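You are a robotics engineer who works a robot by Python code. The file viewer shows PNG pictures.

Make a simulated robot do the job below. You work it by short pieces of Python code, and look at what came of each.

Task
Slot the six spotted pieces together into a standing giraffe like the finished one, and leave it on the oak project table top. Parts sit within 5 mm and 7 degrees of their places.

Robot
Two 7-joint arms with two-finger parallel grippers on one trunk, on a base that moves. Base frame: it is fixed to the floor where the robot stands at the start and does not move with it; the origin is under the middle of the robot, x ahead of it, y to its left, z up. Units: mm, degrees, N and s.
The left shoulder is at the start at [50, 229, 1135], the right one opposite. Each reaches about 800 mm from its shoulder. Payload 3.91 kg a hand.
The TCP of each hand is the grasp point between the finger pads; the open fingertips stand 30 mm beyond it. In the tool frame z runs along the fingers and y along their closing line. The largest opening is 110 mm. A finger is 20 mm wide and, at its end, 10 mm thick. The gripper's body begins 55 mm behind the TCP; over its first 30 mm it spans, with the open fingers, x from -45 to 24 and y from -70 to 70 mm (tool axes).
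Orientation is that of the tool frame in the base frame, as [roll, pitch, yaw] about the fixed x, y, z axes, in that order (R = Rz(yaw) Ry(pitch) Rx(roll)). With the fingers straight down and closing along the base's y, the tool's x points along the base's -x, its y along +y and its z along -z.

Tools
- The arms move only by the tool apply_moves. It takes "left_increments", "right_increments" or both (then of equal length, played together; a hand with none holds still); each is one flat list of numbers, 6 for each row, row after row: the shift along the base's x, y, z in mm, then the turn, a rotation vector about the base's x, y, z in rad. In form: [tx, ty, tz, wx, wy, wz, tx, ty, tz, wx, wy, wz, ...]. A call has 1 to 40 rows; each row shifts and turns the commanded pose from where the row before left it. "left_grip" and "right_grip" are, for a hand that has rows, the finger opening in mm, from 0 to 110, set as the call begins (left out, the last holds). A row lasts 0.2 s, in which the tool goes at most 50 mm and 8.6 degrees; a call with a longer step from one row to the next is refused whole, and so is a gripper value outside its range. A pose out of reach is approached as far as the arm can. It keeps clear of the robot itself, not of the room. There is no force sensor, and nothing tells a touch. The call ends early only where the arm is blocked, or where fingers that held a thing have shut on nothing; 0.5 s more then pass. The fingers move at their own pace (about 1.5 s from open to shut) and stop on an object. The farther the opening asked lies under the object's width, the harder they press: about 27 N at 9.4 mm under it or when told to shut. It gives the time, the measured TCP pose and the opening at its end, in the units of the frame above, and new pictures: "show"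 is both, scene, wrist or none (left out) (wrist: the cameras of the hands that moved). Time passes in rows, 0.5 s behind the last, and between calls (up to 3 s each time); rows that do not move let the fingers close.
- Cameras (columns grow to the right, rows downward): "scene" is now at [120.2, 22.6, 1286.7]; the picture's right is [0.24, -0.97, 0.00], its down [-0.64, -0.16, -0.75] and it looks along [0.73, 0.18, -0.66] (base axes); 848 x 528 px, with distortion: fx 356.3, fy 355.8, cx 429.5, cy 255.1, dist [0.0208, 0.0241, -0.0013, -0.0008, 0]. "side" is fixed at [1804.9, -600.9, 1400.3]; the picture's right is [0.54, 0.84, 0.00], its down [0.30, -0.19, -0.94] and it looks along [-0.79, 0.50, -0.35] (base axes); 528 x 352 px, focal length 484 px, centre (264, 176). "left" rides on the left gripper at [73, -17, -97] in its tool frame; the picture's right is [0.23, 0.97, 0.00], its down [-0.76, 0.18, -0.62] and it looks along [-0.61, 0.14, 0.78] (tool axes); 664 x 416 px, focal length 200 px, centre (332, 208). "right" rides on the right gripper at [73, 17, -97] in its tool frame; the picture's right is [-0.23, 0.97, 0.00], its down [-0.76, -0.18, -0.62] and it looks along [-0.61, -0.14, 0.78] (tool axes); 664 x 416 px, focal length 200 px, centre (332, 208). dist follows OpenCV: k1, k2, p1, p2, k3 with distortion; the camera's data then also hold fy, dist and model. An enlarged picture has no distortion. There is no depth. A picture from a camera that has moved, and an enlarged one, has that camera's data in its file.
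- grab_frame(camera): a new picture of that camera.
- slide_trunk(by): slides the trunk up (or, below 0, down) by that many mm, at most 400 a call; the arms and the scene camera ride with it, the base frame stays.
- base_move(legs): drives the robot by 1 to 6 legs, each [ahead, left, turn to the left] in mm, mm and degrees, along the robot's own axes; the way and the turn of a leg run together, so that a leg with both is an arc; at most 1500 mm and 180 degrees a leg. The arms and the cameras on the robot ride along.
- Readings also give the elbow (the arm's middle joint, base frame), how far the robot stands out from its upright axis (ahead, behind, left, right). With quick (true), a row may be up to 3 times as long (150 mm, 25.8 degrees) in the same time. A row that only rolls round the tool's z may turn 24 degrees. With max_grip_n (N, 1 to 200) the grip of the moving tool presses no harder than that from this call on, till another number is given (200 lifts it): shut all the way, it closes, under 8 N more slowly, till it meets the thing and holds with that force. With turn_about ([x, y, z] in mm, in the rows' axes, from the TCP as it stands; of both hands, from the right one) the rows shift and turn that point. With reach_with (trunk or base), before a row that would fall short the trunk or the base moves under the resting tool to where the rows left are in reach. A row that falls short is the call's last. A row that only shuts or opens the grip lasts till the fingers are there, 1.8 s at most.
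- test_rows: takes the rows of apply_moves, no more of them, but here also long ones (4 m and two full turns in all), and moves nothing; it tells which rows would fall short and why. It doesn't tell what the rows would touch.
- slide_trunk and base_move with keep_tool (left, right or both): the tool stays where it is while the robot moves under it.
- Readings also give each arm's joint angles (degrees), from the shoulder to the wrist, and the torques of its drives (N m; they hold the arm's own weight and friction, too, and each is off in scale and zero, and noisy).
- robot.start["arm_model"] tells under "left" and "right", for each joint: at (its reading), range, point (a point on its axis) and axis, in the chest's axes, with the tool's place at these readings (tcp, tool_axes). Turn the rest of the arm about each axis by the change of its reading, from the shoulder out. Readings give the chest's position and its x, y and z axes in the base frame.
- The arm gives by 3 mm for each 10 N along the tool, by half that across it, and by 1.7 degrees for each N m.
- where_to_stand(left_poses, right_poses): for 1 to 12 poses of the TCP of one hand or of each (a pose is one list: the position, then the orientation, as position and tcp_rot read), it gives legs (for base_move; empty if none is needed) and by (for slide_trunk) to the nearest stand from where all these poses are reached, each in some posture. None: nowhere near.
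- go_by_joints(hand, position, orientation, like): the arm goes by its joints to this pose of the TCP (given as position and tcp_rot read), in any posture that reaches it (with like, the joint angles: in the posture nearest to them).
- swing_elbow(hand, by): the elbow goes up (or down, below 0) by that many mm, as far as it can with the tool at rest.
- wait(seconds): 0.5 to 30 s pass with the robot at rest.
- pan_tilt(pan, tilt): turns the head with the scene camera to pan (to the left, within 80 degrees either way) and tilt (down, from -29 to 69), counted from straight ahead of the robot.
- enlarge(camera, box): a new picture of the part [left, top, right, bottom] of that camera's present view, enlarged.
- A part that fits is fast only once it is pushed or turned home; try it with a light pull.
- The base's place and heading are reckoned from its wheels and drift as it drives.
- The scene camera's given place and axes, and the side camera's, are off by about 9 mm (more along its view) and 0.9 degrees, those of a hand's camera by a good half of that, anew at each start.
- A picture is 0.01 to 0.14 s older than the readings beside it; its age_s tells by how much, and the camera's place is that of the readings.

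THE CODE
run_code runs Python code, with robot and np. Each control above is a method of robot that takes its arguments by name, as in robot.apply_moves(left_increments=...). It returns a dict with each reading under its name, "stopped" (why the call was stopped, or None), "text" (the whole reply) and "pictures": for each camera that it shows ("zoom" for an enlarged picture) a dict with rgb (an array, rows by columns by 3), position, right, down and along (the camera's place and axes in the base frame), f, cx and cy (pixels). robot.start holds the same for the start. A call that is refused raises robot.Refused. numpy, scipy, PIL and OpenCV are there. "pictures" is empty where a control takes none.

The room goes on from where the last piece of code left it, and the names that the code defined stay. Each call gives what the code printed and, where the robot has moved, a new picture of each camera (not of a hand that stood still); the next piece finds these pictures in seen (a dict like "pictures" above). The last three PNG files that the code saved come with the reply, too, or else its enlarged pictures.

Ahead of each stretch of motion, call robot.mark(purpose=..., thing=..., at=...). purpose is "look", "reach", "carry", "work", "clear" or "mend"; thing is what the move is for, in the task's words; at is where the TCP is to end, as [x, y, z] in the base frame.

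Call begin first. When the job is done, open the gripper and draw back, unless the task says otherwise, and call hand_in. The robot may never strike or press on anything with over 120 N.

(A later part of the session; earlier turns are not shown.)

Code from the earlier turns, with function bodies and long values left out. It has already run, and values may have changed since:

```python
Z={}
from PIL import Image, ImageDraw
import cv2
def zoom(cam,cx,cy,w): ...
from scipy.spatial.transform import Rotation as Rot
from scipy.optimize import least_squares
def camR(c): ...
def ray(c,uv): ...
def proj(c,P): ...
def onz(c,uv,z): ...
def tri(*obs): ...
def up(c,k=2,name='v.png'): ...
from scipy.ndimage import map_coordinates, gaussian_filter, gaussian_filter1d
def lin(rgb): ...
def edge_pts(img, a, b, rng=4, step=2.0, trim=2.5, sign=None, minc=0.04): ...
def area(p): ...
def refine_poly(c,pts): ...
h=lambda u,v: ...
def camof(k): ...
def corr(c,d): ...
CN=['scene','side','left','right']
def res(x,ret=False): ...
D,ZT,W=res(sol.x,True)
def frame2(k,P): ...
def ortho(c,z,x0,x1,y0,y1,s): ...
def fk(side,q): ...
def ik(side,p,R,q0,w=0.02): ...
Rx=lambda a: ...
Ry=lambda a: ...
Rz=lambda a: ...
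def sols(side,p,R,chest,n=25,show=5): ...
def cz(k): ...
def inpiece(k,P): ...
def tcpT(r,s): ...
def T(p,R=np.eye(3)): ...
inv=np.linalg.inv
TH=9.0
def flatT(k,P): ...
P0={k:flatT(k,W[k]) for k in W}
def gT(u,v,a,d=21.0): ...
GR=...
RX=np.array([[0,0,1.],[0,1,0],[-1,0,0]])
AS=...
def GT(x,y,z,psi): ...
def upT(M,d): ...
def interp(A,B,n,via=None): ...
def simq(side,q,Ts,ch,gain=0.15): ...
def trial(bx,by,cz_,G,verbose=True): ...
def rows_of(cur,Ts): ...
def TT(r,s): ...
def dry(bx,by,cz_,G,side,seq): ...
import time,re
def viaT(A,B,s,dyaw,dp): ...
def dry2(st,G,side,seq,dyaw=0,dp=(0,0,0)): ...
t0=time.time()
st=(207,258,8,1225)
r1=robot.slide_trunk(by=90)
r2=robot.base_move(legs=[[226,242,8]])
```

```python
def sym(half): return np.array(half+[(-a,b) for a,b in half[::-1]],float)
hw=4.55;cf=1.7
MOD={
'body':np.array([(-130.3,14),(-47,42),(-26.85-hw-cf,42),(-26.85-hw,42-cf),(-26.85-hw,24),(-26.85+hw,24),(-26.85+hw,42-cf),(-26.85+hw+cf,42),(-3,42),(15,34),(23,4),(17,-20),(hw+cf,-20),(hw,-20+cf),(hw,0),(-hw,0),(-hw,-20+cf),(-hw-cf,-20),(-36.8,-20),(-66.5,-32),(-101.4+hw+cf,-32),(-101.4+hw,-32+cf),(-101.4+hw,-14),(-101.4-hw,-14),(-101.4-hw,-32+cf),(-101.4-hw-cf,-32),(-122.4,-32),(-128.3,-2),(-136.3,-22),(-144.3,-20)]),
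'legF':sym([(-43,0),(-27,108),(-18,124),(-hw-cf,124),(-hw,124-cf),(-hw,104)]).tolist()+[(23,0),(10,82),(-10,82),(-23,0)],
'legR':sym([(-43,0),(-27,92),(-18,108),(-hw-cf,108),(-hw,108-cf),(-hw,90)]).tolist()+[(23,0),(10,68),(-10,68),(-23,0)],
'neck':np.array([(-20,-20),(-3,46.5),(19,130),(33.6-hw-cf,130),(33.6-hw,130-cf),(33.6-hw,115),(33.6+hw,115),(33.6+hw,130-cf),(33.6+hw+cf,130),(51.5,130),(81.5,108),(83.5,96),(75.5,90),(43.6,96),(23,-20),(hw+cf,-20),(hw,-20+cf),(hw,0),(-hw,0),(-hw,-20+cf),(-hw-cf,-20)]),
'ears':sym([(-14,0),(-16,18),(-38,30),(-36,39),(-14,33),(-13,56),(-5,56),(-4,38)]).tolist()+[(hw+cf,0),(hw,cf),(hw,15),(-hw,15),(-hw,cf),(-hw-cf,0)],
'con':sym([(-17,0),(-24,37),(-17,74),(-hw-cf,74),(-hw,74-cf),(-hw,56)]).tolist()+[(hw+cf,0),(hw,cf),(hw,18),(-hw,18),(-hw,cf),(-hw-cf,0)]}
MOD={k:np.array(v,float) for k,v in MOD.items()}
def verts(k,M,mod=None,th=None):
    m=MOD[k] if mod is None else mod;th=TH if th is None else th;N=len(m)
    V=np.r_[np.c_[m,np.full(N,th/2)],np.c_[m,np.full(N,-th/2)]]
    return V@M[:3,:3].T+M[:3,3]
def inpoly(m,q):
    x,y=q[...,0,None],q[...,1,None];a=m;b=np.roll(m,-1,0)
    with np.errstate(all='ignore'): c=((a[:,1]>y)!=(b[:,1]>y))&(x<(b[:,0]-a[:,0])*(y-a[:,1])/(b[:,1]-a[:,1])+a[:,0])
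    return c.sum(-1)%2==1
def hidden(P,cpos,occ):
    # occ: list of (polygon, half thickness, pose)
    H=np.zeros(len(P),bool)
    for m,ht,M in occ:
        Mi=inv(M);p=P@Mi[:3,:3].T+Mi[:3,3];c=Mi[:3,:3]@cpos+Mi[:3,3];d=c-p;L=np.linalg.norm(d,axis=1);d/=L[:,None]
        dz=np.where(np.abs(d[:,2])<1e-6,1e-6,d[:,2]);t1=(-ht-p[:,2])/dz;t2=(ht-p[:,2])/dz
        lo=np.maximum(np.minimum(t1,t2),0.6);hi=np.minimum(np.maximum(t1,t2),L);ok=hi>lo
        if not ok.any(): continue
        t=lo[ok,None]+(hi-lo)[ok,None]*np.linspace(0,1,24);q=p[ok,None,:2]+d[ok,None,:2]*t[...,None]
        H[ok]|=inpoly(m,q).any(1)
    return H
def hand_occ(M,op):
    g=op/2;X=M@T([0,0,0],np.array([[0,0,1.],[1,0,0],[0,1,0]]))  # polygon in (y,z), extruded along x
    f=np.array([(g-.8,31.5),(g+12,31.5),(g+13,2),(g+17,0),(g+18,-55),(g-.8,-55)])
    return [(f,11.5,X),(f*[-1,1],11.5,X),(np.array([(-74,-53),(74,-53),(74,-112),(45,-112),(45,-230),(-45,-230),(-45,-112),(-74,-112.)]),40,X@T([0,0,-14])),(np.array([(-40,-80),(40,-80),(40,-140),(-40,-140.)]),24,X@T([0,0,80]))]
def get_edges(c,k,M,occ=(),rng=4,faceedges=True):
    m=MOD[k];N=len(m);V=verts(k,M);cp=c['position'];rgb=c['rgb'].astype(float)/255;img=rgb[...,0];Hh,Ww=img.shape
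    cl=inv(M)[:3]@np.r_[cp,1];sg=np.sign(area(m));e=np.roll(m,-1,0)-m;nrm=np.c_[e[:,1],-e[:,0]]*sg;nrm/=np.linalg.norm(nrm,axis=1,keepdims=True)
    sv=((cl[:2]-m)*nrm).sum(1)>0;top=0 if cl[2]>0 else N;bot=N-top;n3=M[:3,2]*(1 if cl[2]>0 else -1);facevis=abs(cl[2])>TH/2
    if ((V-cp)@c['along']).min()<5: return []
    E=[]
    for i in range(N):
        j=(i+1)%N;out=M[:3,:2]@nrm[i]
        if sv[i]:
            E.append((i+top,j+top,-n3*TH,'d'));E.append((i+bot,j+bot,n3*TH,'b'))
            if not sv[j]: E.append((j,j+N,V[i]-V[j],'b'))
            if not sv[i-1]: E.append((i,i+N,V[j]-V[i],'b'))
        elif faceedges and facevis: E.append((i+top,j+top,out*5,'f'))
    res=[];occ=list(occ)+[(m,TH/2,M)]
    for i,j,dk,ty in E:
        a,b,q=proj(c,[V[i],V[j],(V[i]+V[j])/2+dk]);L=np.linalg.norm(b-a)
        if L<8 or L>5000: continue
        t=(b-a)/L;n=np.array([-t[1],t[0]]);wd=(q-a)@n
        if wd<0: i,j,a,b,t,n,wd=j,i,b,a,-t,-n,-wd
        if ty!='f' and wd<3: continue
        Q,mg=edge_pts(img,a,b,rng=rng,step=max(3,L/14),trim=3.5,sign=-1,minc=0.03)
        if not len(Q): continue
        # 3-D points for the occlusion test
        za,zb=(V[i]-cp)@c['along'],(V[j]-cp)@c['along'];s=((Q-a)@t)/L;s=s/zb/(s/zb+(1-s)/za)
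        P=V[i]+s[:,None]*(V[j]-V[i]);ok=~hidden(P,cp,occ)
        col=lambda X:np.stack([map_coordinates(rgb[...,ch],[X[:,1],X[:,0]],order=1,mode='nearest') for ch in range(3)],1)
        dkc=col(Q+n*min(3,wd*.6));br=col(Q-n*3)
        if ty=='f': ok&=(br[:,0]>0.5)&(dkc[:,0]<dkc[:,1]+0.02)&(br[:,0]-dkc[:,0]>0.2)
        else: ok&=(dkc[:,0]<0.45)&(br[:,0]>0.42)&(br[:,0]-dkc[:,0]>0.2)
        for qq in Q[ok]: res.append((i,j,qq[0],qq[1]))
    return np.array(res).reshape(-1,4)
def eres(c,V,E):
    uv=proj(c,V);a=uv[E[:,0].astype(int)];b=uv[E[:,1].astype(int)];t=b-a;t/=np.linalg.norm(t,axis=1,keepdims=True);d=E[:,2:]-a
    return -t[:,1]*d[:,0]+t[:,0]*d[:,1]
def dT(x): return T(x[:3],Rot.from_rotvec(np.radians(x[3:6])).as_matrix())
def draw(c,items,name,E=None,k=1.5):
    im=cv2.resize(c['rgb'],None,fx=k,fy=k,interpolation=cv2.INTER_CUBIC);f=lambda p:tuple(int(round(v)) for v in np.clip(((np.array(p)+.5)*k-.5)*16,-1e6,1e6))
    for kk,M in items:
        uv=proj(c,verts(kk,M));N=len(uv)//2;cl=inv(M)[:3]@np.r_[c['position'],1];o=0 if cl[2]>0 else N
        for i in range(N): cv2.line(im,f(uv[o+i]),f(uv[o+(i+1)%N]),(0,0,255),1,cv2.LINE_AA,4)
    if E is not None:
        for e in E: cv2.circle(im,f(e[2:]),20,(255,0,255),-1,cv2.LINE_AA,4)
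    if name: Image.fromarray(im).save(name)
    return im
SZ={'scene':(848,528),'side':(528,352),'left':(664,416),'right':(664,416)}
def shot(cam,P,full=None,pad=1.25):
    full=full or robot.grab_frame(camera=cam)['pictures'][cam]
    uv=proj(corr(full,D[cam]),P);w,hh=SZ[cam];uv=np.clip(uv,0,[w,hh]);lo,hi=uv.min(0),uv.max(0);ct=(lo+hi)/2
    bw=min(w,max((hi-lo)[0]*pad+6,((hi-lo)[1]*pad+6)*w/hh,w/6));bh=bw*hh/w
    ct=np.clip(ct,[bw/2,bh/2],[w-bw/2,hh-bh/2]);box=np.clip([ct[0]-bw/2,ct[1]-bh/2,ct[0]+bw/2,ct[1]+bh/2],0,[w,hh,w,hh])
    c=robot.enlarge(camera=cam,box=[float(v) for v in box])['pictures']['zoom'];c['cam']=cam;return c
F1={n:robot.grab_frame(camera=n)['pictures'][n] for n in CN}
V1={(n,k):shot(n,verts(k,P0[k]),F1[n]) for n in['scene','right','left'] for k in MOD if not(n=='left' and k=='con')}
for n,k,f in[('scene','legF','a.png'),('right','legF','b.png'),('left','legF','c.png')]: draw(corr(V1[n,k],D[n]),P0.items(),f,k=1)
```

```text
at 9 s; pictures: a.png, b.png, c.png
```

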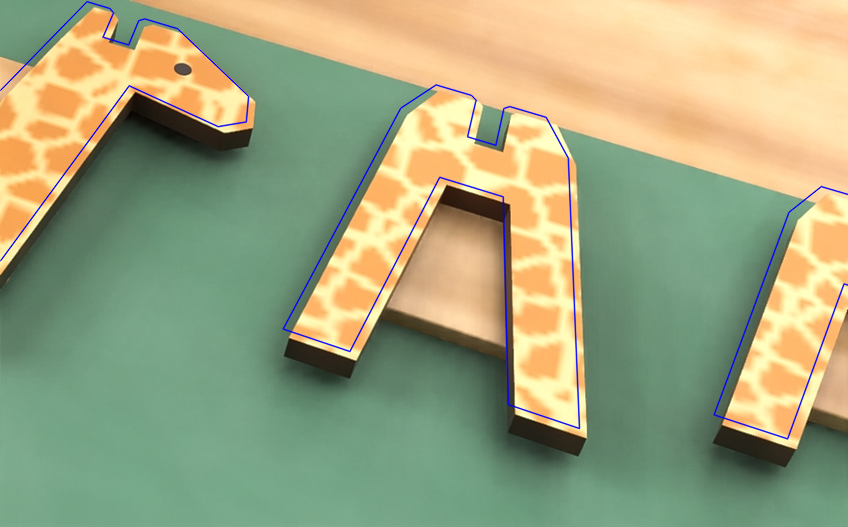

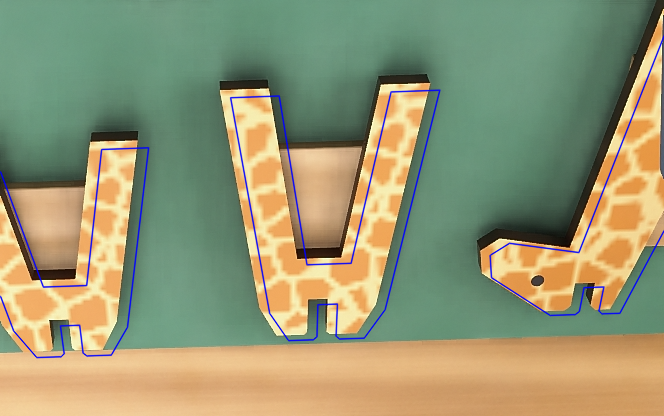

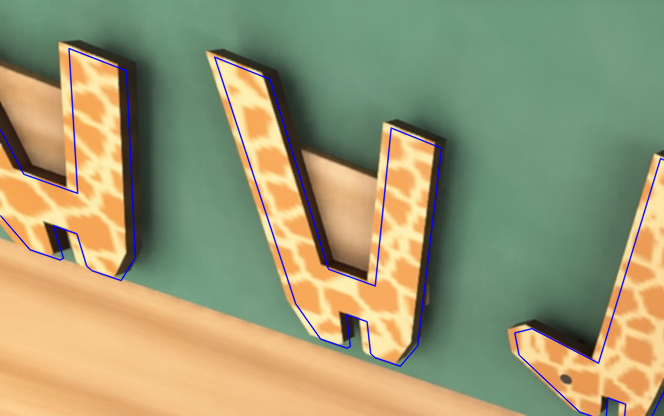

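```python
def model_edges(c,k,M,occ=()):
    # sample points on dark-side borders and face outline with the direction in which it gets darker
    m=MOD[k];N=len(m);V=verts(k,M);cp=c['position'];cl=inv(M)[:3]@np.r_[cp,1];sg=np.sign(area(m));e=np.roll(m,-1,0)-m;nrm=np.c_[e[:,1],-e[:,0]]*sg;nrm/=np.linalg.norm(nrm,axis=1,keepdims=True)
    sv=((cl[:2]-m)*nrm).sum(1)>0;top=0 if cl[2]>0 else N;bot=N-top;n3=M[:3,2]*(1 if cl[2]>0 else -1);E=[]
    for i in range(N):
        j=(i+1)%N
        if sv[i]:
            E+=[(i+top,j+top,-n3,1),(i+bot,j+bot,n3,1)]
            if not sv[j]: E.append((j,j+N,(V[i]-V[j])*.1,1))
            if not sv[i-1]: E.append((i,i+N,(V[j]-V[i])*.1,1))
        else: E.append((i+top,j+top,M[:3,:2]@nrm[i],.5))
    PP=[];NN=[];WW=[]
    for i,j,dk,w in E:
        a,b,q=proj(c,[V[i],V[j],(V[i]+V[j])/2+dk]);L=np.linalg.norm(b-a)
        if L<4 or L>5000: continue
        t=(b-a)/L;n=np.array([-t[1],t[0]]);n*=np.sign((q-a)@n);s=(np.arange(int(L/4))+.5)/int(L/4)
        PP.append(V[i]+s[:,None]*(V[j]-V[i]));NN.append(np.tile(n,(len(s),1)));WW.append(np.full(len(s),w))
    PP,NN,WW=np.vstack(PP),np.vstack(NN),np.hstack(WW);ok=~hidden(PP,cp,list(occ)+[(m,TH/2,M)])
    uv=proj(c,PP);ok&=(uv>0).all(1)&(uv<c['rgb'].shape[1::-1]).all(1)
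    return uv[ok],NN[ok],WW[ok]
def coarse(c,k,M,occ=(),R=24):
    uv,n,w=model_edges(c,k,M,occ)
    if len(uv)<5: return np.zeros(2)
    img=np.clip(c['rgb'][...,0]/255,0.15,0.7);gx=gaussian_filter(img,2,order=(0,1));gy=gaussian_filter(img,2,order=(1,0))
    S=np.array([(a,b) for a in range(-R,R+1,2) for b in range(-R,R+1,2)]);p=np.round(uv[None]+S[:,None]).astype(int)
    x=np.clip(p[...,0],0,img.shape[1]-1);y=np.clip(p[...,1],0,img.shape[0]-1)
    sc=-((gx[y,x]*n[:,0]+gy[y,x]*n[:,1])*w).sum(1);return S[sc.argmax()].astype(float)
def track(c,k,M,occ=(),R=24,sr=2.0):
    s=coarse(c,k,M,occ,R) if R else np.zeros(2);ctr=verts(k,M).mean(0);dep=(ctr-c['position'])@c['along']
    M=T((c['right']*s[0]+c['down']*s[1])*dep/c['f'])@M;Cc=T(np.r_[MOD[k].mean(0),0]);x=np.zeros(6);E=[]
    f=lambda x:M@Cc@dT(x)@inv(Cc)
    for rg in(7,4,2.5,2.5):
        E=get_edges(c,k,f(x),occ,rg)
        if len(E)<10: return None,E,None
        x=least_squares(lambda x:np.r_[eres(c,verts(k,f(x)),E)/.4,x/[5,5,5,sr,sr,sr]],x,loss='soft_l1').x
    r=eres(c,verts(k,f(x)),E);return f(x),E[np.abs(r)<2],np.median(np.abs(r))
OBS=[]  # static observations: (picture, camera, stop, stance, piece, edges)
def add_static(c,cam,stop,stance,keys,occ=(),show=True):
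    cc=corr(c,D[cam])
    for k in keys:
        uv=proj(cc,verts(k,P0[k]));ins=((uv>0)&(uv<c['rgb'].shape[1::-1])).all(1).mean()
        if ins<0.5: continue
        M,E,e=track(cc,k,P0[k],occ)
        if M is None: continue
        if show: print(cam,stop,k,len(E),'%.2f'%e,(M[:3,3]-P0[k][:3,3]).round(1))
        OBS.append(({a:b for a,b in c.items() if a!='rgb'},cam,stop,stance,k,E))
occ0=hand_occ(TT(robot.start,'left'),110)+hand_occ(TT(robot.start,'right'),110);occ0=occ0[:3]+occ0[4:7]
for v,ks in[('body',['body']),('legs',['legF','legR']),('neck',['neck']),('small',['ears','con']),('sd_a',['legF','legR','ears']),('sd_b',['body','neck']),('sd_c',['con']),('L_body',['body']),('L_con',['con']),('L_leg',['legF','neck']),('R1',['body'])]:
    add_static(Z[v],camof(v),0,0,ks,[o for i,o in enumerate(occ0) if i%3!=2])
occ1=hand_occ(TT(r2,'left'),110)[:2]+hand_occ(TT(r2,'right'),110)[:2]
for (n,k),c in V1.items(): add_static(c,n,1,1,[k],occ1)
```

```text
scene 0 body 261 0.08 [-1.7 -0.8  1.6]
scene 0 legF 125 0.13 [-1.  -0.3  0.7]
scene 0 legR 117 0.14 [-1.6 -0.2  1. ]
scene 0 neck 136 0.13 [-1.8 -1.1  1.3]
scene 0 ears 201 0.16 [-1.1 -0.3  0.9]
scene 0 con 154 0.04 [-1.3 -0.1  1.3]
side 0 legF 117 0.13 [ 2.2 -1.8  1.2]
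side 0 legR 120 0.12 [ 3.5 -2.4  1.8]
side 0 ears 103 0.09 [ 3.5 -2.5  1.8]
side 0 body 109 0.08 [ 5.1 -3.9  2.4]
side 0 neck 97 0.11 [ 3.4 -2.8  1.5]
side 0 con 68 0.09 [ 3.8 -2.4  1.8]
left 0 body 245 0.13 [-1.1 -0.3  2.1]
left 0 con 117 0.10 [-1.2  1.2  3. ]
left 0 legF 108 0.23 [-2.1  0.1  2.1]
left 0 neck 103 0.25 [-3.3 -1.1  3.7]
right 0 body 129 0.07 [-2.2 -2.7  2.5]
scene 1 body 268 0.09 [-4.  -1.8  2.7]
scene 1 legF 139 0.14 [-4.  -1.9  1.4]
scene 1 legR 129 0.10 [-4.9 -1.3  2.3]
scene 1 neck 166 0.13 [-3.9 -2.3  2. ]
scene 1 ears 229 0.15 [-3.5 -1.7  1.3]
scene 1 con 180 0.07 [-3.5 -1.1  1.9]
right 1 body 225 0.11 [-3.6 -4.1  2.4]
right 1 legF 144 0.12 [-4.6 -4.3  1.9]
right 1 legR 140 0.17 [-5.  -3.9  1.7]
right 1 neck 86 0.14 [-3.9 -4.7  2.4]
right 1 ears 139 0.15 [-4.1 -3.9  2.2]
right 1 con 134 0.08 [-3.8 -3.3  2.5]
left 1 body 172 0.14 [-1.2 -1.3  1.7]
left 1 legF 156 0.24 [-2.4 -1.4  1.8]
left 1 legR 135 0.29 [-3. -0.  3.]
left 1 neck 153 0.23 [-2.2 -1.6  2.5]
left 1 ears 230 0.29 [-1.4 -1.7  0.9]
at 9 s; pictures: none, as the robot has not moved
```

```python
KS=list(MOD);BIAS={n:0. for n in CN}
def BA(freev=False,obs=None):
    global D,P0,MOD,TH,ODO,NOISE,BIAS
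    obs=obs or OBS
    st=sorted({(o[1],o[2]) for o in obs if o[1]!='side'});nv=sum(len(MOD[k]) for k in KS)*2 if freev else 0
    def unpack(x):
        Dn={n:x[6*i:6*i+6] for i,n in enumerate(CN)};od=x[24:27];z=x[27];bs=dict(zip(CN,x[28:32]));sc=1+x[32]/100;th=TH+x[33];i=34
        Pn={}
        for k in KS: Pn[k]=T([0,0,z])@P0[k]@T([x[i],x[i+1],0],Rz(x[i+2]));i+=3
        ns={s:x[i+6*j:i+6*j+6] for j,s in enumerate(st)};i+=6*len(st);md={}
        for k in KS:
            md[k]=MOD[k]*sc
            if freev: n=MOD[k].size;md[k]=md[k]+x[i:i+n].reshape(-1,2);i+=n
        return Dn,od,bs,Pn,ns,md,th
    def f(x):
        Dn,od,bs,Pn,ns,md,th=unpack(x);r=[]
        O=T([600+od[0],200+od[1],0],Rz(od[2]))@T([-600,-200,0])
        for c,cam,stop,stance,k,E in obs:
            cc=corr(c,Dn[cam]+ns.get((cam,stop),0));M=Pn[k] if (stance==1 or cam=='side') else O@Pn[k]
            e=(eres(cc,verts(k,M,md[k],th),E)-bs[cam])/0.5;r.append(e/(1+e*e)**.25)
        for n in CN: r.append(Dn[n]/(np.array([5,5,7,.52,.52,.52])*(1 if n in('scene','side') else .55)))
        r+=[od/[4,4,.5],x[28:32]/.5,x[32:34]/[2,.5]]+[v/[.6,.6,.6,.06,.06,.06] for v in ns.values()]
        if freev: r.append(x[-nv:]/1.0)
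        return np.concatenate(r)
    x=np.zeros(52+6*len(st)+nv);x[:24]=np.concatenate([D[n] for n in CN])
    for it in range(6):
        r0=f(x);J=np.array([(f(x+1e-3*e)-r0)/1e-3 for e in np.eye(len(x))]).T;dx=-np.linalg.solve(J.T@J+1e-6*np.eye(len(x)),J.T@r0)
        a=min((1,.6,.3),key=lambda a:np.sum(f(x+a*dx)**2));x=x+a*dx
    sd=np.sqrt(np.diag(inv(J.T@J+1e-6*np.eye(len(x)))))
    D,ODO,BIAS,P0,NOISE,MOD,TH=unpack(x)
    print('rms',np.sqrt(np.mean(f(x)**2))*.5,'step',np.abs(dx).max(),'odo',ODO,'dz %.2f+-%.2f'%(x[27],sd[27]),'scale %.2f+-%.2f'%(x[32],sd[32]),'TH',TH,'bias',x[28:32]);print(D);print('sd',sd[:24],sd[34:37])
    for k in KS: print(k,P0[k][:3,3],np.degrees(np.arctan2(P0[k][1,1],P0[k][0,1])).round(2))
MODN={k:v.copy() for k,v in MOD.items()}
t0=time.time();BA();BA(True);print(time.time()-t0)
print(NOISE)
for k in KS: print(k,' '.join('%d:(%.2f,%.2f)'%(i,a,b) for i,(a,b) in enumerate(MOD[k])))
```

```text
rms 3.2274861105173165 step 6.275427385849438 odo [ 3.98 -0.86  0.04] dz -2.65+-2.37 scale 0.48+-0.32 TH 9.056085904569816 bias [0.16 0.13 0.41 0.11]
{'scene': array([ 7.4 , -7.63,  3.23,  0.69,  1.11,  0.54]), 'side': array([-23.01,   9.23, -10.83,   0.31,   1.16,   0.32]), 'left': array([-9.7 ,  5.35,  2.66, -0.03,  0.28,  0.86]), 'right': array([-1.47,  9.26, 15.05, -0.18, -0.12,  0.36])}
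sd [1.76 1.74 2.27 0.04 0.05 0.05 1.73 2.41 4.76 0.01 0.04 0.02 1.76 1.63 2.15 0.04 0.05 0.05 1.66 1.65 2.14 0.05 0.06 0.06] [1.59 1.76 0.04]
body [606.45 231.44 855.6 ] -4.29
legF [750.9  177.43 855.6 ] -4.5
legR [762.64  54.67 855.6 ] -4.51
neck [747.86 334.85 855.6 ] -4.61
ears [643.77 120.4  855.6 ] -4.51
con [541.21  47.55 855.6 ] -4.54
rms 2.2088586787273154 step 3.5415451878215944 odo [ 5.36 -1.2   0.01] dz 0.97+-2.40 scale -0.23+-0.36 TH 9.005435709411124 bias [0.17 0.12 0.43 0.13]
{'scene': array([ 1.83, -6.54,  0.88,  0.61,  1.22,  0.7 ]), 'side': array([-28.37,   5.27,  -1.15,   0.29,   1.36,   0.37]), 'left': array([-5.23,  3.64,  0.79,  0.06,  0.16,  1.04]), 'right': array([ 1.16,  5.65, 11.67, -0.05, -0.16,  0.51])}
sd [1.85 1.78 2.34 0.04 0.06 0.06 1.98 2.46 4.85 0.01 0.05 0.02 1.84 1.69 2.2  0.04 0.05 0.06 1.74 1.7  2.2  0.05 0.06 0.06] [1.7  1.86 0.18]
body [600.66 235.06 856.57] -4.44
legF [744.38 180.62 856.57] -4.66
legR [755.66  58.06 856.57] -4.64
neck [741.91 337.82 856.57] -4.82
ears [637.45 123.99 856.57] -4.62
con [534.96  51.52 856.57] -4.66
8.515029430389404
{('left', 0): array([-0.  , -0.23,  0.3 , -0.03, -0.01, -0.  ]), ('left', 1): array([-0.24,  0.4 , -0.28,  0.03,  0.02,  0.05]), ('right', 0): array([ 0.03,  0.05,  0.34,  0.03, -0.02,  0.03]), ('right', 1): array([ 0.02,  0.22, -0.06, -0.03,  0.01, -0.01]), ('scene', 0): array([-0.24,  0.17, -0.21,  0.01,  0.01,  0.02]), ('scene', 1): array([ 0.27, -0.27,  0.22, -0.  ,  0.01, -0.01])}
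body 0:(-130.85,14.03) 1:(-46.89,42.06) 2:(-33.03,42.05) 3:(-31.51,40.58) 4:(-31.43,24.09) 5:(-22.24,24.08) 6:(-22.25,40.52) 7:(-20.70,42.07) 8:(-2.82,42.07) 9:(15.13,34.05) 10:(23.18,4.02) 11:(17.17,-19.98) 12:(6.22,-20.03) 13:(4.78,-18.47) 14:(4.68,-0.03) 15:(-4.46,0.02) 16:(-4.49,-18.52) 17:(-5.99,-20.04) 18:(-36.78,-20.00) 19:(-66.83,-31.99) 20:(-95.65,-32.01) 21:(-97.25,-30.55) 22:(-97.24,-14.00) 23:(-106.42,-14.03) 24:(-106.40,-30.52) 25:(-107.93,-32.04) 26:(-122.84,-31.99) 27:(-128.84,-2.19) 28:(-136.79,-22.05) 29:(-144.85,-19.98)
legF 0:(-43.06,0.15) 1:(-27.01,108.25) 2:(-18.90,124.29) 3:(-6.27,124.17) 4:(-4.58,122.72) 5:(-4.59,104.21) 6:(4.58,104.19) 7:(4.61,122.60) 8:(6.27,124.18) 9:(19.03,124.19) 10:(27.02,108.28) 11:(42.98,0.14) 12:(22.89,0.10) 13:(9.96,82.12) 14:(-9.98,82.16) 15:(-23.00,0.10)
legR 0:(-43.10,0.14) 1:(-27.02,92.06) 2:(-18.85,108.46) 3:(-6.27,108.19) 4:(-4.52,106.56) 5:(-4.60,90.22) 6:(4.69,90.19) 7:(4.54,106.34) 8:(6.27,108.25) 9:(18.95,108.24) 10:(27.04,92.31) 11:(42.97,0.11) 12:(22.87,0.07) 13:(10.00,68.06) 14:(-10.03,68.10) 15:(-22.99,0.09)
neck 0:(-20.02,-19.84) 1:(-2.89,46.64) 2:(19.00,130.16) 3:(27.42,130.21) 4:(28.99,127.86) 5:(29.08,115.30) 6:(38.26,115.21) 7:(38.27,128.62) 8:(39.95,130.19) 9:(51.62,130.28) 10:(81.70,108.29) 11:(83.69,96.32) 12:(75.77,90.15) 13:(43.76,96.16) 14:(23.01,-19.78) 15:(6.26,-19.82) 16:(4.55,-18.35) 17:(4.55,0.10) 18:(-4.63,0.09) 19:(-4.55,-18.18) 20:(-6.27,-19.88)
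ears 0:(-14.09,0.05) 1:(-16.04,18.04) 2:(-38.06,30.09) 3:(-35.99,39.20) 4:(-14.03,33.12) 5:(-13.04,56.13) 6:(-4.91,56.11) 7:(-3.92,38.11) 8:(3.95,38.12) 9:(4.96,56.09) 10:(13.08,56.10) 11:(14.03,33.10) 12:(36.04,39.08) 13:(38.04,29.97) 14:(16.03,18.06) 15:(13.98,-0.01) 16:(6.04,-0.03) 17:(4.49,1.63) 18:(4.58,14.98) 19:(-4.60,15.07) 20:(-4.57,1.71) 21:(-6.10,0.02)
con 0:(-17.06,0.03) 1:(-24.08,37.15) 2:(-17.01,74.14) 3:(-6.10,74.13) 4:(-4.62,72.65) 5:(-4.60,56.17) 6:(4.61,56.13) 7:(4.57,72.48) 8:(6.27,74.11) 9:(17.04,74.13) 10:(24.00,37.08) 11:(17.00,0.02) 12:(6.11,0.01) 13:(4.54,1.59) 14:(4.61,18.06) 15:(-4.60,18.04) 16:(-4.59,1.58) 17:(-6.16,0.04)
at 9 s; pictures: none, as the robot has not moved
```

```python
hw=4.6;cf=1.6
MOD={
'body':np.array([(-131,14),(-47,42),(-27-hw-cf,42),(-27-hw,42-cf),(-27-hw,24),(-27+hw,24),(-27+hw,42-cf),(-27+hw+cf,42),(-3,42),(15,34),(23,4),(17,-20),(hw+cf,-20),(hw,-20+cf),(hw,0),(-hw,0),(-hw,-20+cf),(-hw-cf,-20),(-37,-20),(-67,-32),(-102+hw+cf,-32),(-102+hw,-32+cf),(-102+hw,-14),(-102-hw,-14),(-102-hw,-32+cf),(-102-hw-cf,-32),(-123,-32),(-129,-2),(-137,-22),(-145,-20)]),
'legF':sym([(-43,0),(-27,108),(-19,124),(-hw-cf,124),(-hw,124-cf),(-hw,104)]).tolist()+[(23,0),(10,82),(-10,82),(-23,0)],
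'legR':sym([(-43,0),(-27,92),(-19,108),(-hw-cf,108),(-hw,108-cf),(-hw,90)]).tolist()+[(23,0),(10,68),(-10,68),(-23,0)],
'neck':np.array([(-20,-20),(-2.9,46.5),(19,130),(33.65-hw-cf,130),(33.65-hw,130-cf),(33.65-hw,115),(33.65+hw,115),(33.65+hw,130-cf),(33.65+hw+cf,130),(51.65,130),(81.65,108),(83.65,96),(75.65,90),(43.65,96),(23,-20),(hw+cf,-20),(hw,-20+cf),(hw,0),(-hw,0),(-hw,-20+cf),(-hw-cf,-20)]),
'ears':sym([(-14,0),(-16,18),(-38,30),(-36,39),(-14,33),(-13,56),(-5,56),(-4,38)]).tolist()+[(hw+cf,0),(hw,cf),(hw,15),(-hw,15),(-hw,cf),(-hw-cf,0)],
'con':sym([(-17,0),(-24,37),(-17,74),(-hw-cf,74),(-hw,74-cf),(-hw,56)]).tolist()+[(hw+cf,0),(hw,cf),(hw,18),(-hw,18),(-hw,cf),(-hw-cf,0)]}
MOD={k:np.array(v,float) for k,v in MOD.items()};TH=9.0
AS={'legF':T([0,0,0],RX),'legR':T([-102,0,0],RX),'body':T([0,104,0]),'con':T([-27,110,0],RX),'neck':T([-27,166,0]),'ears':T([6.65,266,0],RX)}
def BA(obs=None,verbose=True):
    global D,P0,ODO,NOISE,BIAS
    obs=obs or OBS
    st=sorted({(o[1],o[2]) for o in obs if o[1]!='side'})
    def unpack(x):
        Dn={n:x[6*i:6*i+6] for i,n in enumerate(CN)};od=x[24:27];z=x[27];bs=dict(zip(CN,x[28:32]));i=32;Pn={}
        for k in KS: Pn[k]=T([0,0,z])@P0[k]@T([x[i],x[i+1],0],Rz(x[i+2]));i+=3
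        return Dn,od,bs,Pn,{s:x[i+6*j:i+6*j+6] for j,s in enumerate(st)}
    def f(x,parts=False):
        Dn,od,bs,Pn,ns=unpack(x);r=[]
        O=T([600+od[0],200+od[1],0],Rz(od[2]))@T([-600,-200,0])
        for c,cam,stop,stance,k,E in obs:
            cc=corr(c,Dn[cam]+ns.get((cam,stop),0));M=Pn[k] if stance==1 else O@Pn[k]
            r.append((eres(cc,verts(k,M),E)-bs[cam])/0.7)
        if parts: return r
        for n in CN: r.append(Dn[n]/(np.array([5,5,7,.52,.52,.52])*(1 if n in('scene','side') else .55)))
        r+=[od/[4,4,.5],x[28:32]/.5]+[v/[.6,.6,.6,.07,.07,.07] for v in ns.values()]
        return np.concatenate(r)
    x=np.zeros(50+6*len(st));x[:24]=np.concatenate([D[n] for n in CN]);ne=sum(len(o[5]) for o in obs)
    for it in range(12):
        r0=f(x);J=np.array([(f(x+1e-3*e)-r0)/1e-3 for e in np.eye(len(x))]).T;w=np.ones(len(r0))
        if it>1: w[:ne]=1/np.sqrt(1+r0[:ne]**2)
        H=J.T@(J*w[:,None])+1e-6*np.eye(len(x));dx=-np.linalg.solve(H,J.T@(r0*w));x=x+dx
        if it>2 and np.abs(dx).max()<.02: break
    sd=np.sqrt(np.diag(inv(H)));pr=f(x,True)
    D,ODO,BIAS,P0,NOISE=unpack(x)
    print('view rms',np.array([np.sqrt(np.mean(p**2))*.7 for p in pr]))
    print('step',np.abs(dx).max(),'odo',ODO,'dz %.2f+-%.2f'%(x[27],sd[27]),'bias',x[28:32]);print(D);print('sd',sd[:24],sd[32:35])
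    for k in KS: print(k,P0[k][:3,3],np.degrees(np.arctan2(P0[k][1,1],P0[k][0,1])).round(2))
    if verbose: print(NOISE)
BA()
```

```text
view rms [0.11 0.14 0.14 0.25 0.16 0.13 0.12 0.11 0.13 0.11 0.19 0.1  0.13 0.12 0.13 0.25 0.14 0.14 0.11 0.14 0.19 0.15 0.22 0.13 0.11 0.13 0.17 0.12 0.12 0.21 0.1
 0.28 0.22 0.23]
step 0.0021433670254570932 odo [2.05 2.32 0.04] dz 1.37+-2.07 bias [0.23 0.14 0.48 0.19]
{'scene': array([ 0.89, -3.14, -5.05,  0.61,  0.57,  0.15]), 'side': array([-4.17,  1.51,  3.61,  0.27,  0.55,  0.06]), 'left': array([ 0.33, -2.24, -5.62,  0.08,  0.68,  0.38]), 'right': array([ 2.46,  2.29,  7.2 , -0.05,  0.34, -0.13])}
sd [1.96 1.82 2.29 0.05 0.11 0.1  3.59 2.2  1.93 0.01 0.12 0.05 1.78 1.82 2.31 0.05 0.09 0.11 1.8  1.8  2.27 0.06 0.1  0.11] [1.79 2.   0.13]
body [594.05 237.85 857.94] -3.6
legF [738.62 185.73 857.94] -3.85
legR [751.63  63.39 857.94] -3.84
neck [733.92 342.79 857.94] -3.99
ears [632.48 127.56 857.94] -3.86
con [531.09  53.58 857.94] -3.83
{('left', 0): array([-0.04, -0.27,  0.24, -0.03,  0.02, -0.03]), ('left', 1): array([ 0.06,  0.16, -0.37,  0.03,  0.02,  0.05]), ('right', 0): array([ 0.09,  0.06,  0.23,  0.02, -0.02,  0.01]), ('right', 1): array([ 0.03,  0.05, -0.05, -0.02,  0.04, -0.02]), ('scene', 0): array([-0.04,  0.12, -0.09,  0.01, -0.01, -0.  ]), ('scene', 1): array([ 0.05, -0.17,  0.05, -0.  ,  0.02,  0.  ])}
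at 9 s; pictures: none, as the robot has not moved
```

```python
GR['legR']=gT(0,78,90);GR['legF']=gT(0,80,90)
ZTAB=P0['body'][2,3]-4.5-15
G=GT(597,445,ZTAB,72)
def ss(a,b,s): t=np.clip((s-a)/(b-a),0,1);return t*t*(3-2*t)
def bez(pts,s):
    p=np.array(pts,float)
    while len(p)>1: p=p[:-1]*(1-s)+p[1:]*s
    return p[0]
def rv(A,B): return Rot.from_matrix(B[:3,:3]@A[:3,:3].T).as_rotvec()
def timed(Ts,v=36,w=7.5,ramp=3,end=None):
    # Ts: dense list of poses from the present one; returns poses for rows with a soft start and stop
    L=np.r_[0,np.cumsum([max(np.linalg.norm(b[:3,3]-a[:3,3])/v,np.degrees(np.linalg.norm(rv(a,b)))/w,1e-7) for a,b in zip(Ts,Ts[1:])])]
    end=end or ramp;n=1
    while True:
        i=np.arange(n);sp=np.minimum(1,np.minimum((i+1)/(ramp+1),(n-i)/(end+1)))
        if sp.sum()>=L[-1]: break
        n+=1
    l=np.cumsum(sp)/sp.sum()*L[-1];out=[]
    for x in l:
        j=min(np.searchsorted(L,x),len(L)-1);f=(x-L[j-1])/(L[j]-L[j-1]);a,b=Ts[j-1],Ts[j]
        out.append(T(a[:3,3]+(b[:3,3]-a[:3,3])*f,Rot.from_rotvec(rv(a,b)*f).as_matrix()@a[:3,:3]))
    return out
def curve(A,B,ctrl=(),r0=0,r1=1,dyaw=0,rvec=None,n=120,pk=.65):
    w=rv(A,B) if rvec is None else rvec;out=[]
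    for s in np.linspace(0,1,n+1):
        t=np.clip((s-r0)/(r1-r0),0,1);t=.5*t+.5*ss(0,1,t);bump=np.sin(np.pi*t**(np.log(.5)/np.log(pk)))
        out.append(T(bez([A[:3,3],*ctrl,B[:3,3]],s),Rz(dyaw*bump)@Rot.from_rotvec(w*t).as_matrix()@A[:3,:3]))
    return out
def line(A,B): return curve(A,B,n=10)
LAST=r2
def cur(s): return TT(LAST,s)
def test(side,Ts,n=38):
    idx=np.unique(np.linspace(0,len(Ts)-1,min(n+1,len(Ts))).astype(int))[1:]
    return robot.test_rows(**{side+'_increments':rows_of(Ts[0],[Ts[i] for i in idx])})['text']
def report(r,s): print(s,'t',r['clock'],r[s+'_position'],r[s+'_tcp_rot'],'open',r[s+'_opening'],'\n  q',r[s+'_joint angles'],'tau',r[s+'_joint torques'],'elbow',r[s+'_elbow'],'chest',r['chest position'],'STOP' if r['stopped'] else '',r['stopped'] or '')
def go(side,Ts,grip=None,**kw):
    global LAST
    ex={k:kw.pop(k) for k in['max_grip_n'] if k in kw}
    R=rows_of(Ts[0],timed(Ts,**kw))
    if grip is not None: ex[side+'_grip']=grip
    while R:
        LAST=robot.apply_moves(**{side+'_increments':R[:240]},**ex);R=R[240:]
        if LAST['stopped']: break
    report(LAST,side);return LAST
def grip(side,g,n=None):
    global LAST
    LAST=robot.apply_moves(**{side+'_increments':[0.]*6,side+'_grip':g},**({'max_grip_n':n} if n else {}));report(LAST,side);return LAST
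def longrv(A,B):
    w=rv(A,B);a=np.linalg.norm(w);return w if w[2]<0 else w/a*(a-2*np.pi)
def carry(a,b,dyaw,h0=110,back=90,h1=70):
    return curve(a,b,[a[:3,3]+[0,0,h0],b[:3,3]-b[:3,2]*back+[0,0,h1]],.1,.85,dyaw)
A=cur('right');a=P0['legR']@GR['legR'];hv=upT(a,45)
p1=curve(A,hv,[hv[:3,3]+[-20,0,130]],0,.92,rvec=longrv(A,hv))
b=upT(G@AS['legR']@GR['legR'],8)
a2=P0['legF']@GR['legF'];b2=upT(G@AS['legF']@GR['legF'],8)
print(len(timed(p1)),len(timed(carry(a,b,15))))
for dy in (8,15,22):
    bb=b@T([0,0,-45])
    print(dy,test('right',p1[::3]+line(hv,a)+carry(a,b,dy)+line(b,bb)+carry(upT(a2,45),bb,dy,50,60,40)[::-1]+line(upT(a2,45),a2)))
```

```text
30 22
8 every row is in reach
15 every row is in reach
22 right hand would fall short: row 21 (row 21: the arm would meet the robot's body; short by 7.0 mm and 0.0 degrees; another posture of the arm reaches the last pose; with reach_with the robot looks for a place from which the rows are in reach)
at 9 s; pictures: scene, side
```

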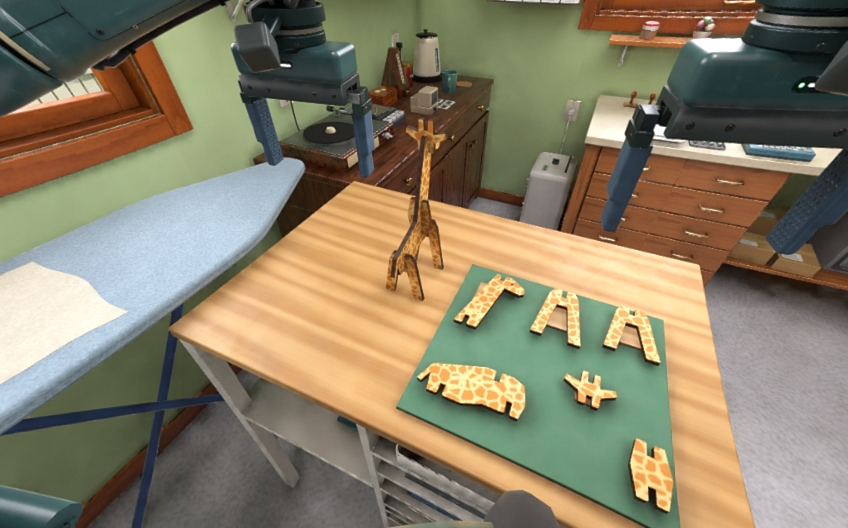

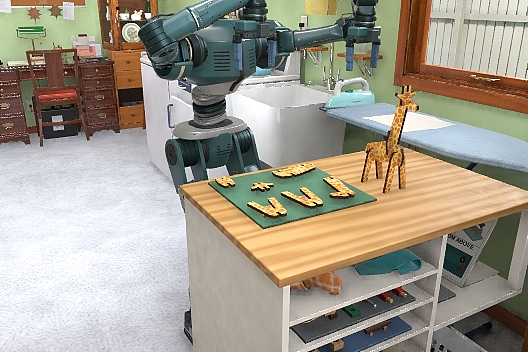

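```python
hv=upT(a,30);p1=curve(A,hv,[hv[:3,3]+[-20,0,140]],0,.92,rvec=longrv(A,hv))
robot.mark(purpose='reach',thing='spotted rear legs piece',at=a[:3,3].round(1).tolist())
go('right',p1,grip=82,w=8.3)
STOP=2
def look_static(side,k,keys):
    global STOP
    oc=hand_occ(cur(side),LAST[side+'_opening'])[:3];full=robot.grab_frame(camera=side)['pictures'][side];out=[]
    for kk in keys:
        c=shot(side,verts(kk,P0[kk]),full);add_static(c,side,STOP,1,[kk],oc);out.append(c)
    STOP+=1;return out
cs_=look_static('right','legR',['legR','legF'])
draw(corr(cs_[0],D['right']),P0.items(),'a.png');draw(corr(cs_[1],D['right']),P0.items(),'b.png')
```

```text
right t 14.6 [827.9, 58.3, 908.2] [179.8, -0.3, -3.8] open 82.1 
  q [80.6, 23.7, -98.3, 45.8, -88.0, 75.3, 33.5] tau [17.81, 1.92, 4.66, -0.76, -0.01, -0.22, -0.03] elbow [564.9, -66.2, 1172.1] chest [189.7, 225.1, 1223.6]  
right 2 legR 146 0.09 [ 1.2 -0.  -0.4]
right 2 legF 109 0.13 [ 1.3 -0.4 -0.2]
at 15 s; pictures: scene, right, side, a.png, b.png
```

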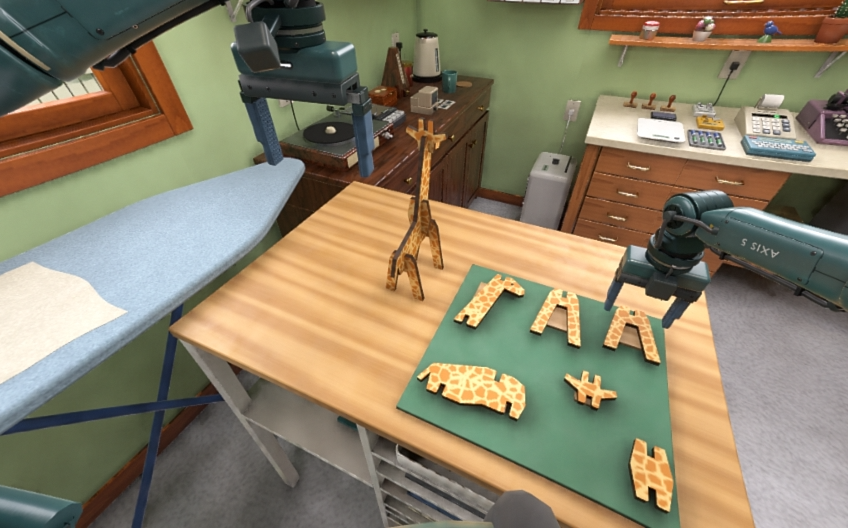

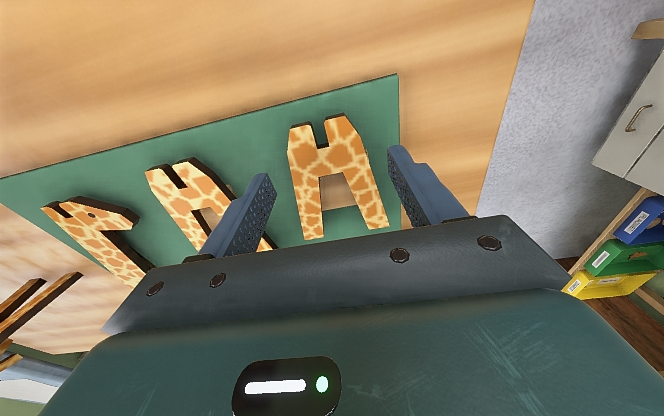

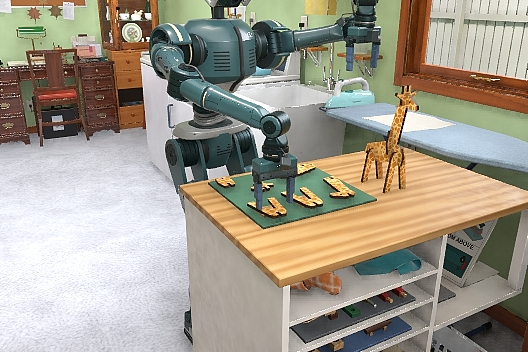

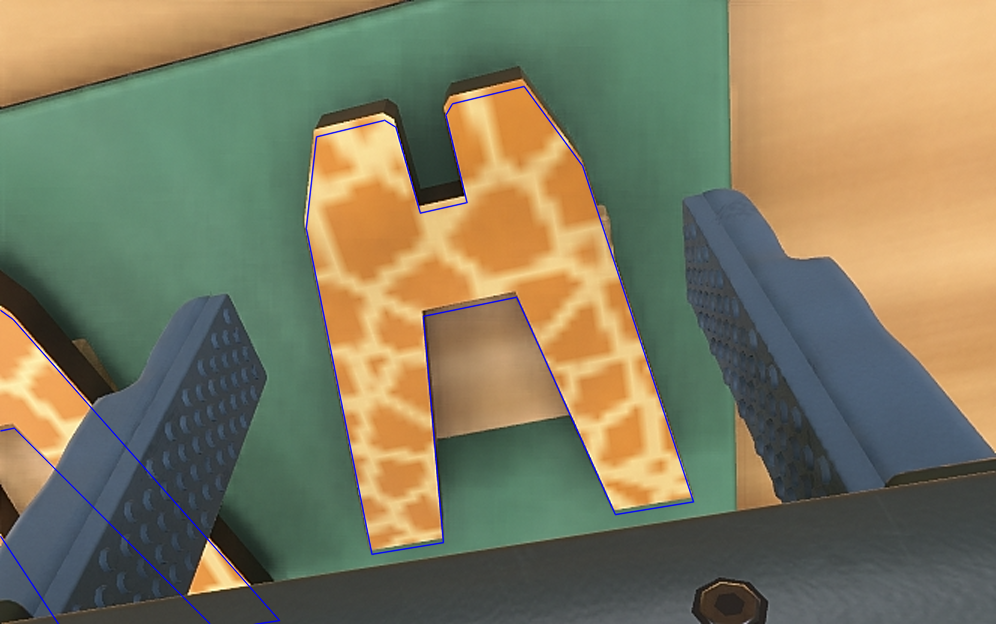

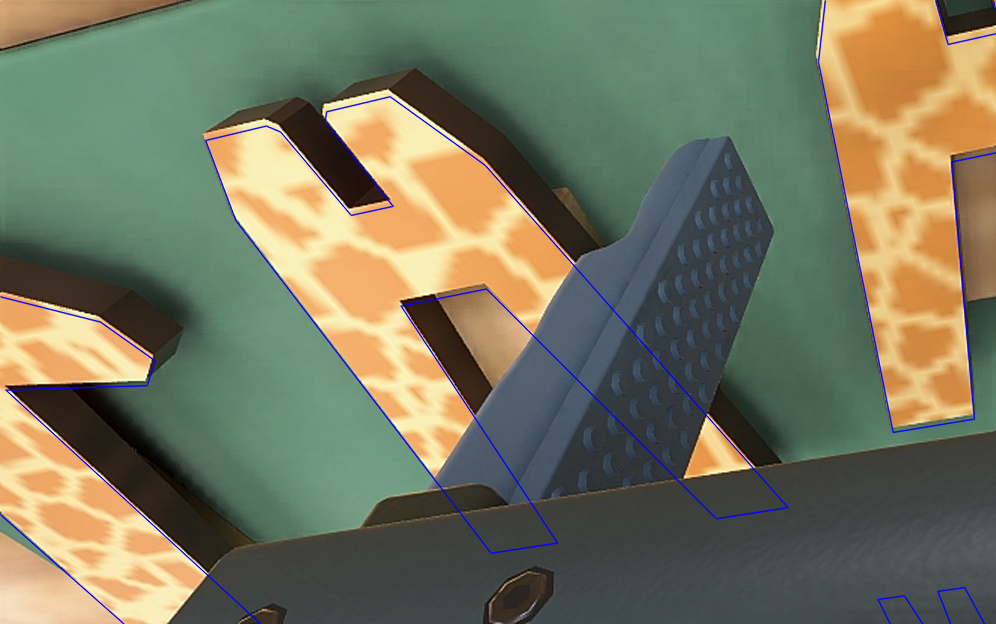

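```python
BA(verbose=False)
def pf(k,c,uv,dz=-4.5,s=1.5):
    uv=(np.array(uv,float)+.5)/s-.5;P=onz(c,uv,P0[k][2,3]+dz);Mi=inv(P0[k]);return (P@Mi[:3,:3].T+Mi[:3,3]).round(1)
c=corr(cs_[0],D['right']+NOISE['right',2]);print('legR riser',pf('legR',c,[(607,206),(440,438),(568,415)]))
c2=corr(cs_[1],D['right']+NOISE['right',2]);print('legF riser top',pf('legF',c2,[(556,192)]),'bottom',pf('legF',c2,[(568,188)],-4.5-7),pf('legF',c2,[(568,188)],-4.5-10))
M=cur('right');tips=np.array([[x,y,30] for y in(41.05,-41.05) for x in(10,-10)])
print((proj(corr(cs_[0],D['right']),M[:3,3]+tips@M[:3,:3].T)+.5)*1.5-.5)
full=seen['right'];cm=shot('right',[[872,2,843],[882,12,838]],full);cm2=shot('scene',[[505,15,843],[515,25,838]],seen['scene'])
print(tri((cz('body'),(7,408)),(cz('L_body'),(624,84))))
for hh in (5,6,7,8):
    O=T([600+ODO[0],200+ODO[1],0],Rz(ODO[2]))@T([-600,-200,0]);Mi=inv(O@P0['legR']);P=onz(cz('sd_a'),[h(276,539),h(170,455)],P0['legR'][2,3]-4.5-hh);print(hh,(P@Mi[:3,:3].T+Mi[:3,3]).round(1).tolist())
up(cm,1,'a.png')
```

```text
view rms [0.11 0.14 0.14 0.25 0.16 0.13 0.12 0.11 0.12 0.11 0.19 0.1  0.13 0.12 0.13 0.25 0.14 0.14 0.11 0.14 0.2  0.15 0.22 0.13 0.11 0.13 0.16 0.13 0.12 0.21 0.1
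 0.28 0.22 0.23 0.09 0.43]
step 0.005807820612534649 odo [2.01 2.27 0.04] dz -0.25+-2.00 bias [0.23 0.14 0.48 0.18]
{'scene': array([ 1.07, -3.29, -4.5 ,  0.61,  0.56,  0.14]), 'side': array([-3.8 ,  1.9 ,  3.33,  0.27,  0.55,  0.06]), 'left': array([ 0.19, -2.02, -5.12,  0.08,  0.68,  0.38]), 'right': array([ 2.57,  2.78,  7.52, -0.03,  0.34, -0.13])}
sd [0.96 1.6  1.54 0.05 0.11 0.1  3.01 1.94 1.17 0.01 0.12 0.05 0.61 1.46 1.76 0.05 0.09 0.11 0.6  1.28 1.61 0.05 0.09 0.11] [0.5  0.48 0.13]
body [594.59 237.89 857.69] -3.59
legF [739.16 185.79 857.69] -3.85
legR [752.19  63.44 857.69] -3.83
neck [734.44 342.85 857.69] -3.98
ears [633.03 127.6  857.69] -3.86
con [531.65  53.61 857.69] -3.83
legR riser [[ 31.6  77.9  -4.5]
 [-17.   26.4  -4.5]
 [ 15.9  26.3  -4.5]]
legF riser top [[29.6 94.1 -4.5]] bottom [[ 27.4  91.1 -11.5]] [[ 25.3  89.7 -14.5]]
[[680.09 207.25]
 [686.17 308.21]
 [229.55 303.7 ]
 [271.54 389.38]]
(array([537.75, 402.33, 837.89]), array([0.19, 0.19]))
5 [[32.8, 78.7, -9.5], [32.3, 28.4, -9.5]]
6 [[31.8, 76.9, -10.5], [31.2, 26.5, -10.5]]
7 [[30.7, 75.0, -11.5], [30.2, 24.5, -11.5]]
8 [[29.7, 73.2, -12.5], [29.2, 22.6, -12.5]]
at 15 s; pictures: a.png
```

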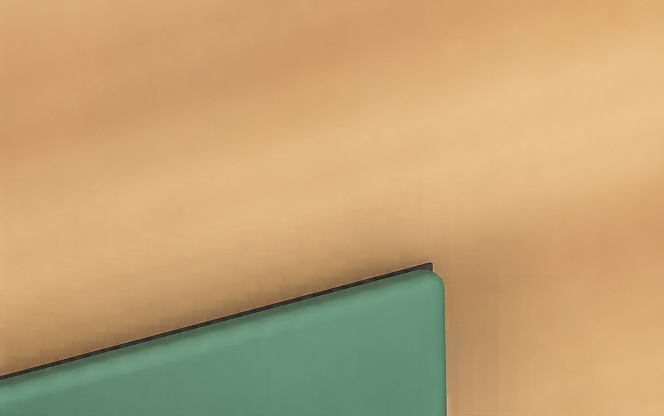

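```python
DG=22.5
GR={'legR':gT(0,92,90,DG),'legF':gT(0,78,90,DG),'con':gT(0,37,90,DG),'ears':gT(0,31,90,DG),'body':gT(-63,3.7,20.2,DG),'neck':gT(10.5,20,77.7,DG)}
a=P0['legR']@GR['legR'];b=upT(G@AS['legR']@GR['legR'],8)
t=test('right',line(cur('right'),a)+carry(a,b,10));print(t)
if 'every' in t:
    robot.mark(purpose='reach',thing='spotted rear legs piece',at=a[:3,3].round(1).tolist())
    go('right',curve(cur('right'),a,[a[:3,3]+[0,0,20]]),v=14,ramp=1)
    c=shot('side',verts('legR',P0['legR']),F1['side']);up(c,2,'a.png')
    c=shot('right',verts('legR',P0['legR']));cc=corr(c,D['right']);M,E,e=track(cc,'legR',P0['legR'],hand_occ(cur('right'),82)[:3]);print(e,inv(M)@cur('right'));draw(cc,[('legR',M)],'b.png',E)
```

```text
every row is in reach
right t 15.9 [844.6, 55.3, 881.2] [-180.0, 0.3, -3.8] open 82.1 
  q [76.9, 15.6, -97.1, 28.1, -86.4, 74.3, 23.7] tau [17.78, 1.29, 3.24, -0.27, -0.03, -0.23, -0.08] elbow [568.2, -23.9, 1149.6] chest [189.6, 225.1, 1223.6]  
0.07969005483279812 [[-0.    1.    0.    2.06]
 [ 1.    0.   -0.01 93.94]
 [-0.01  0.   -1.   24.7 ]
 [ 0.    0.    0.    1.  ]]
at 16 s; pictures: scene, right, side, a.png, b.png
```

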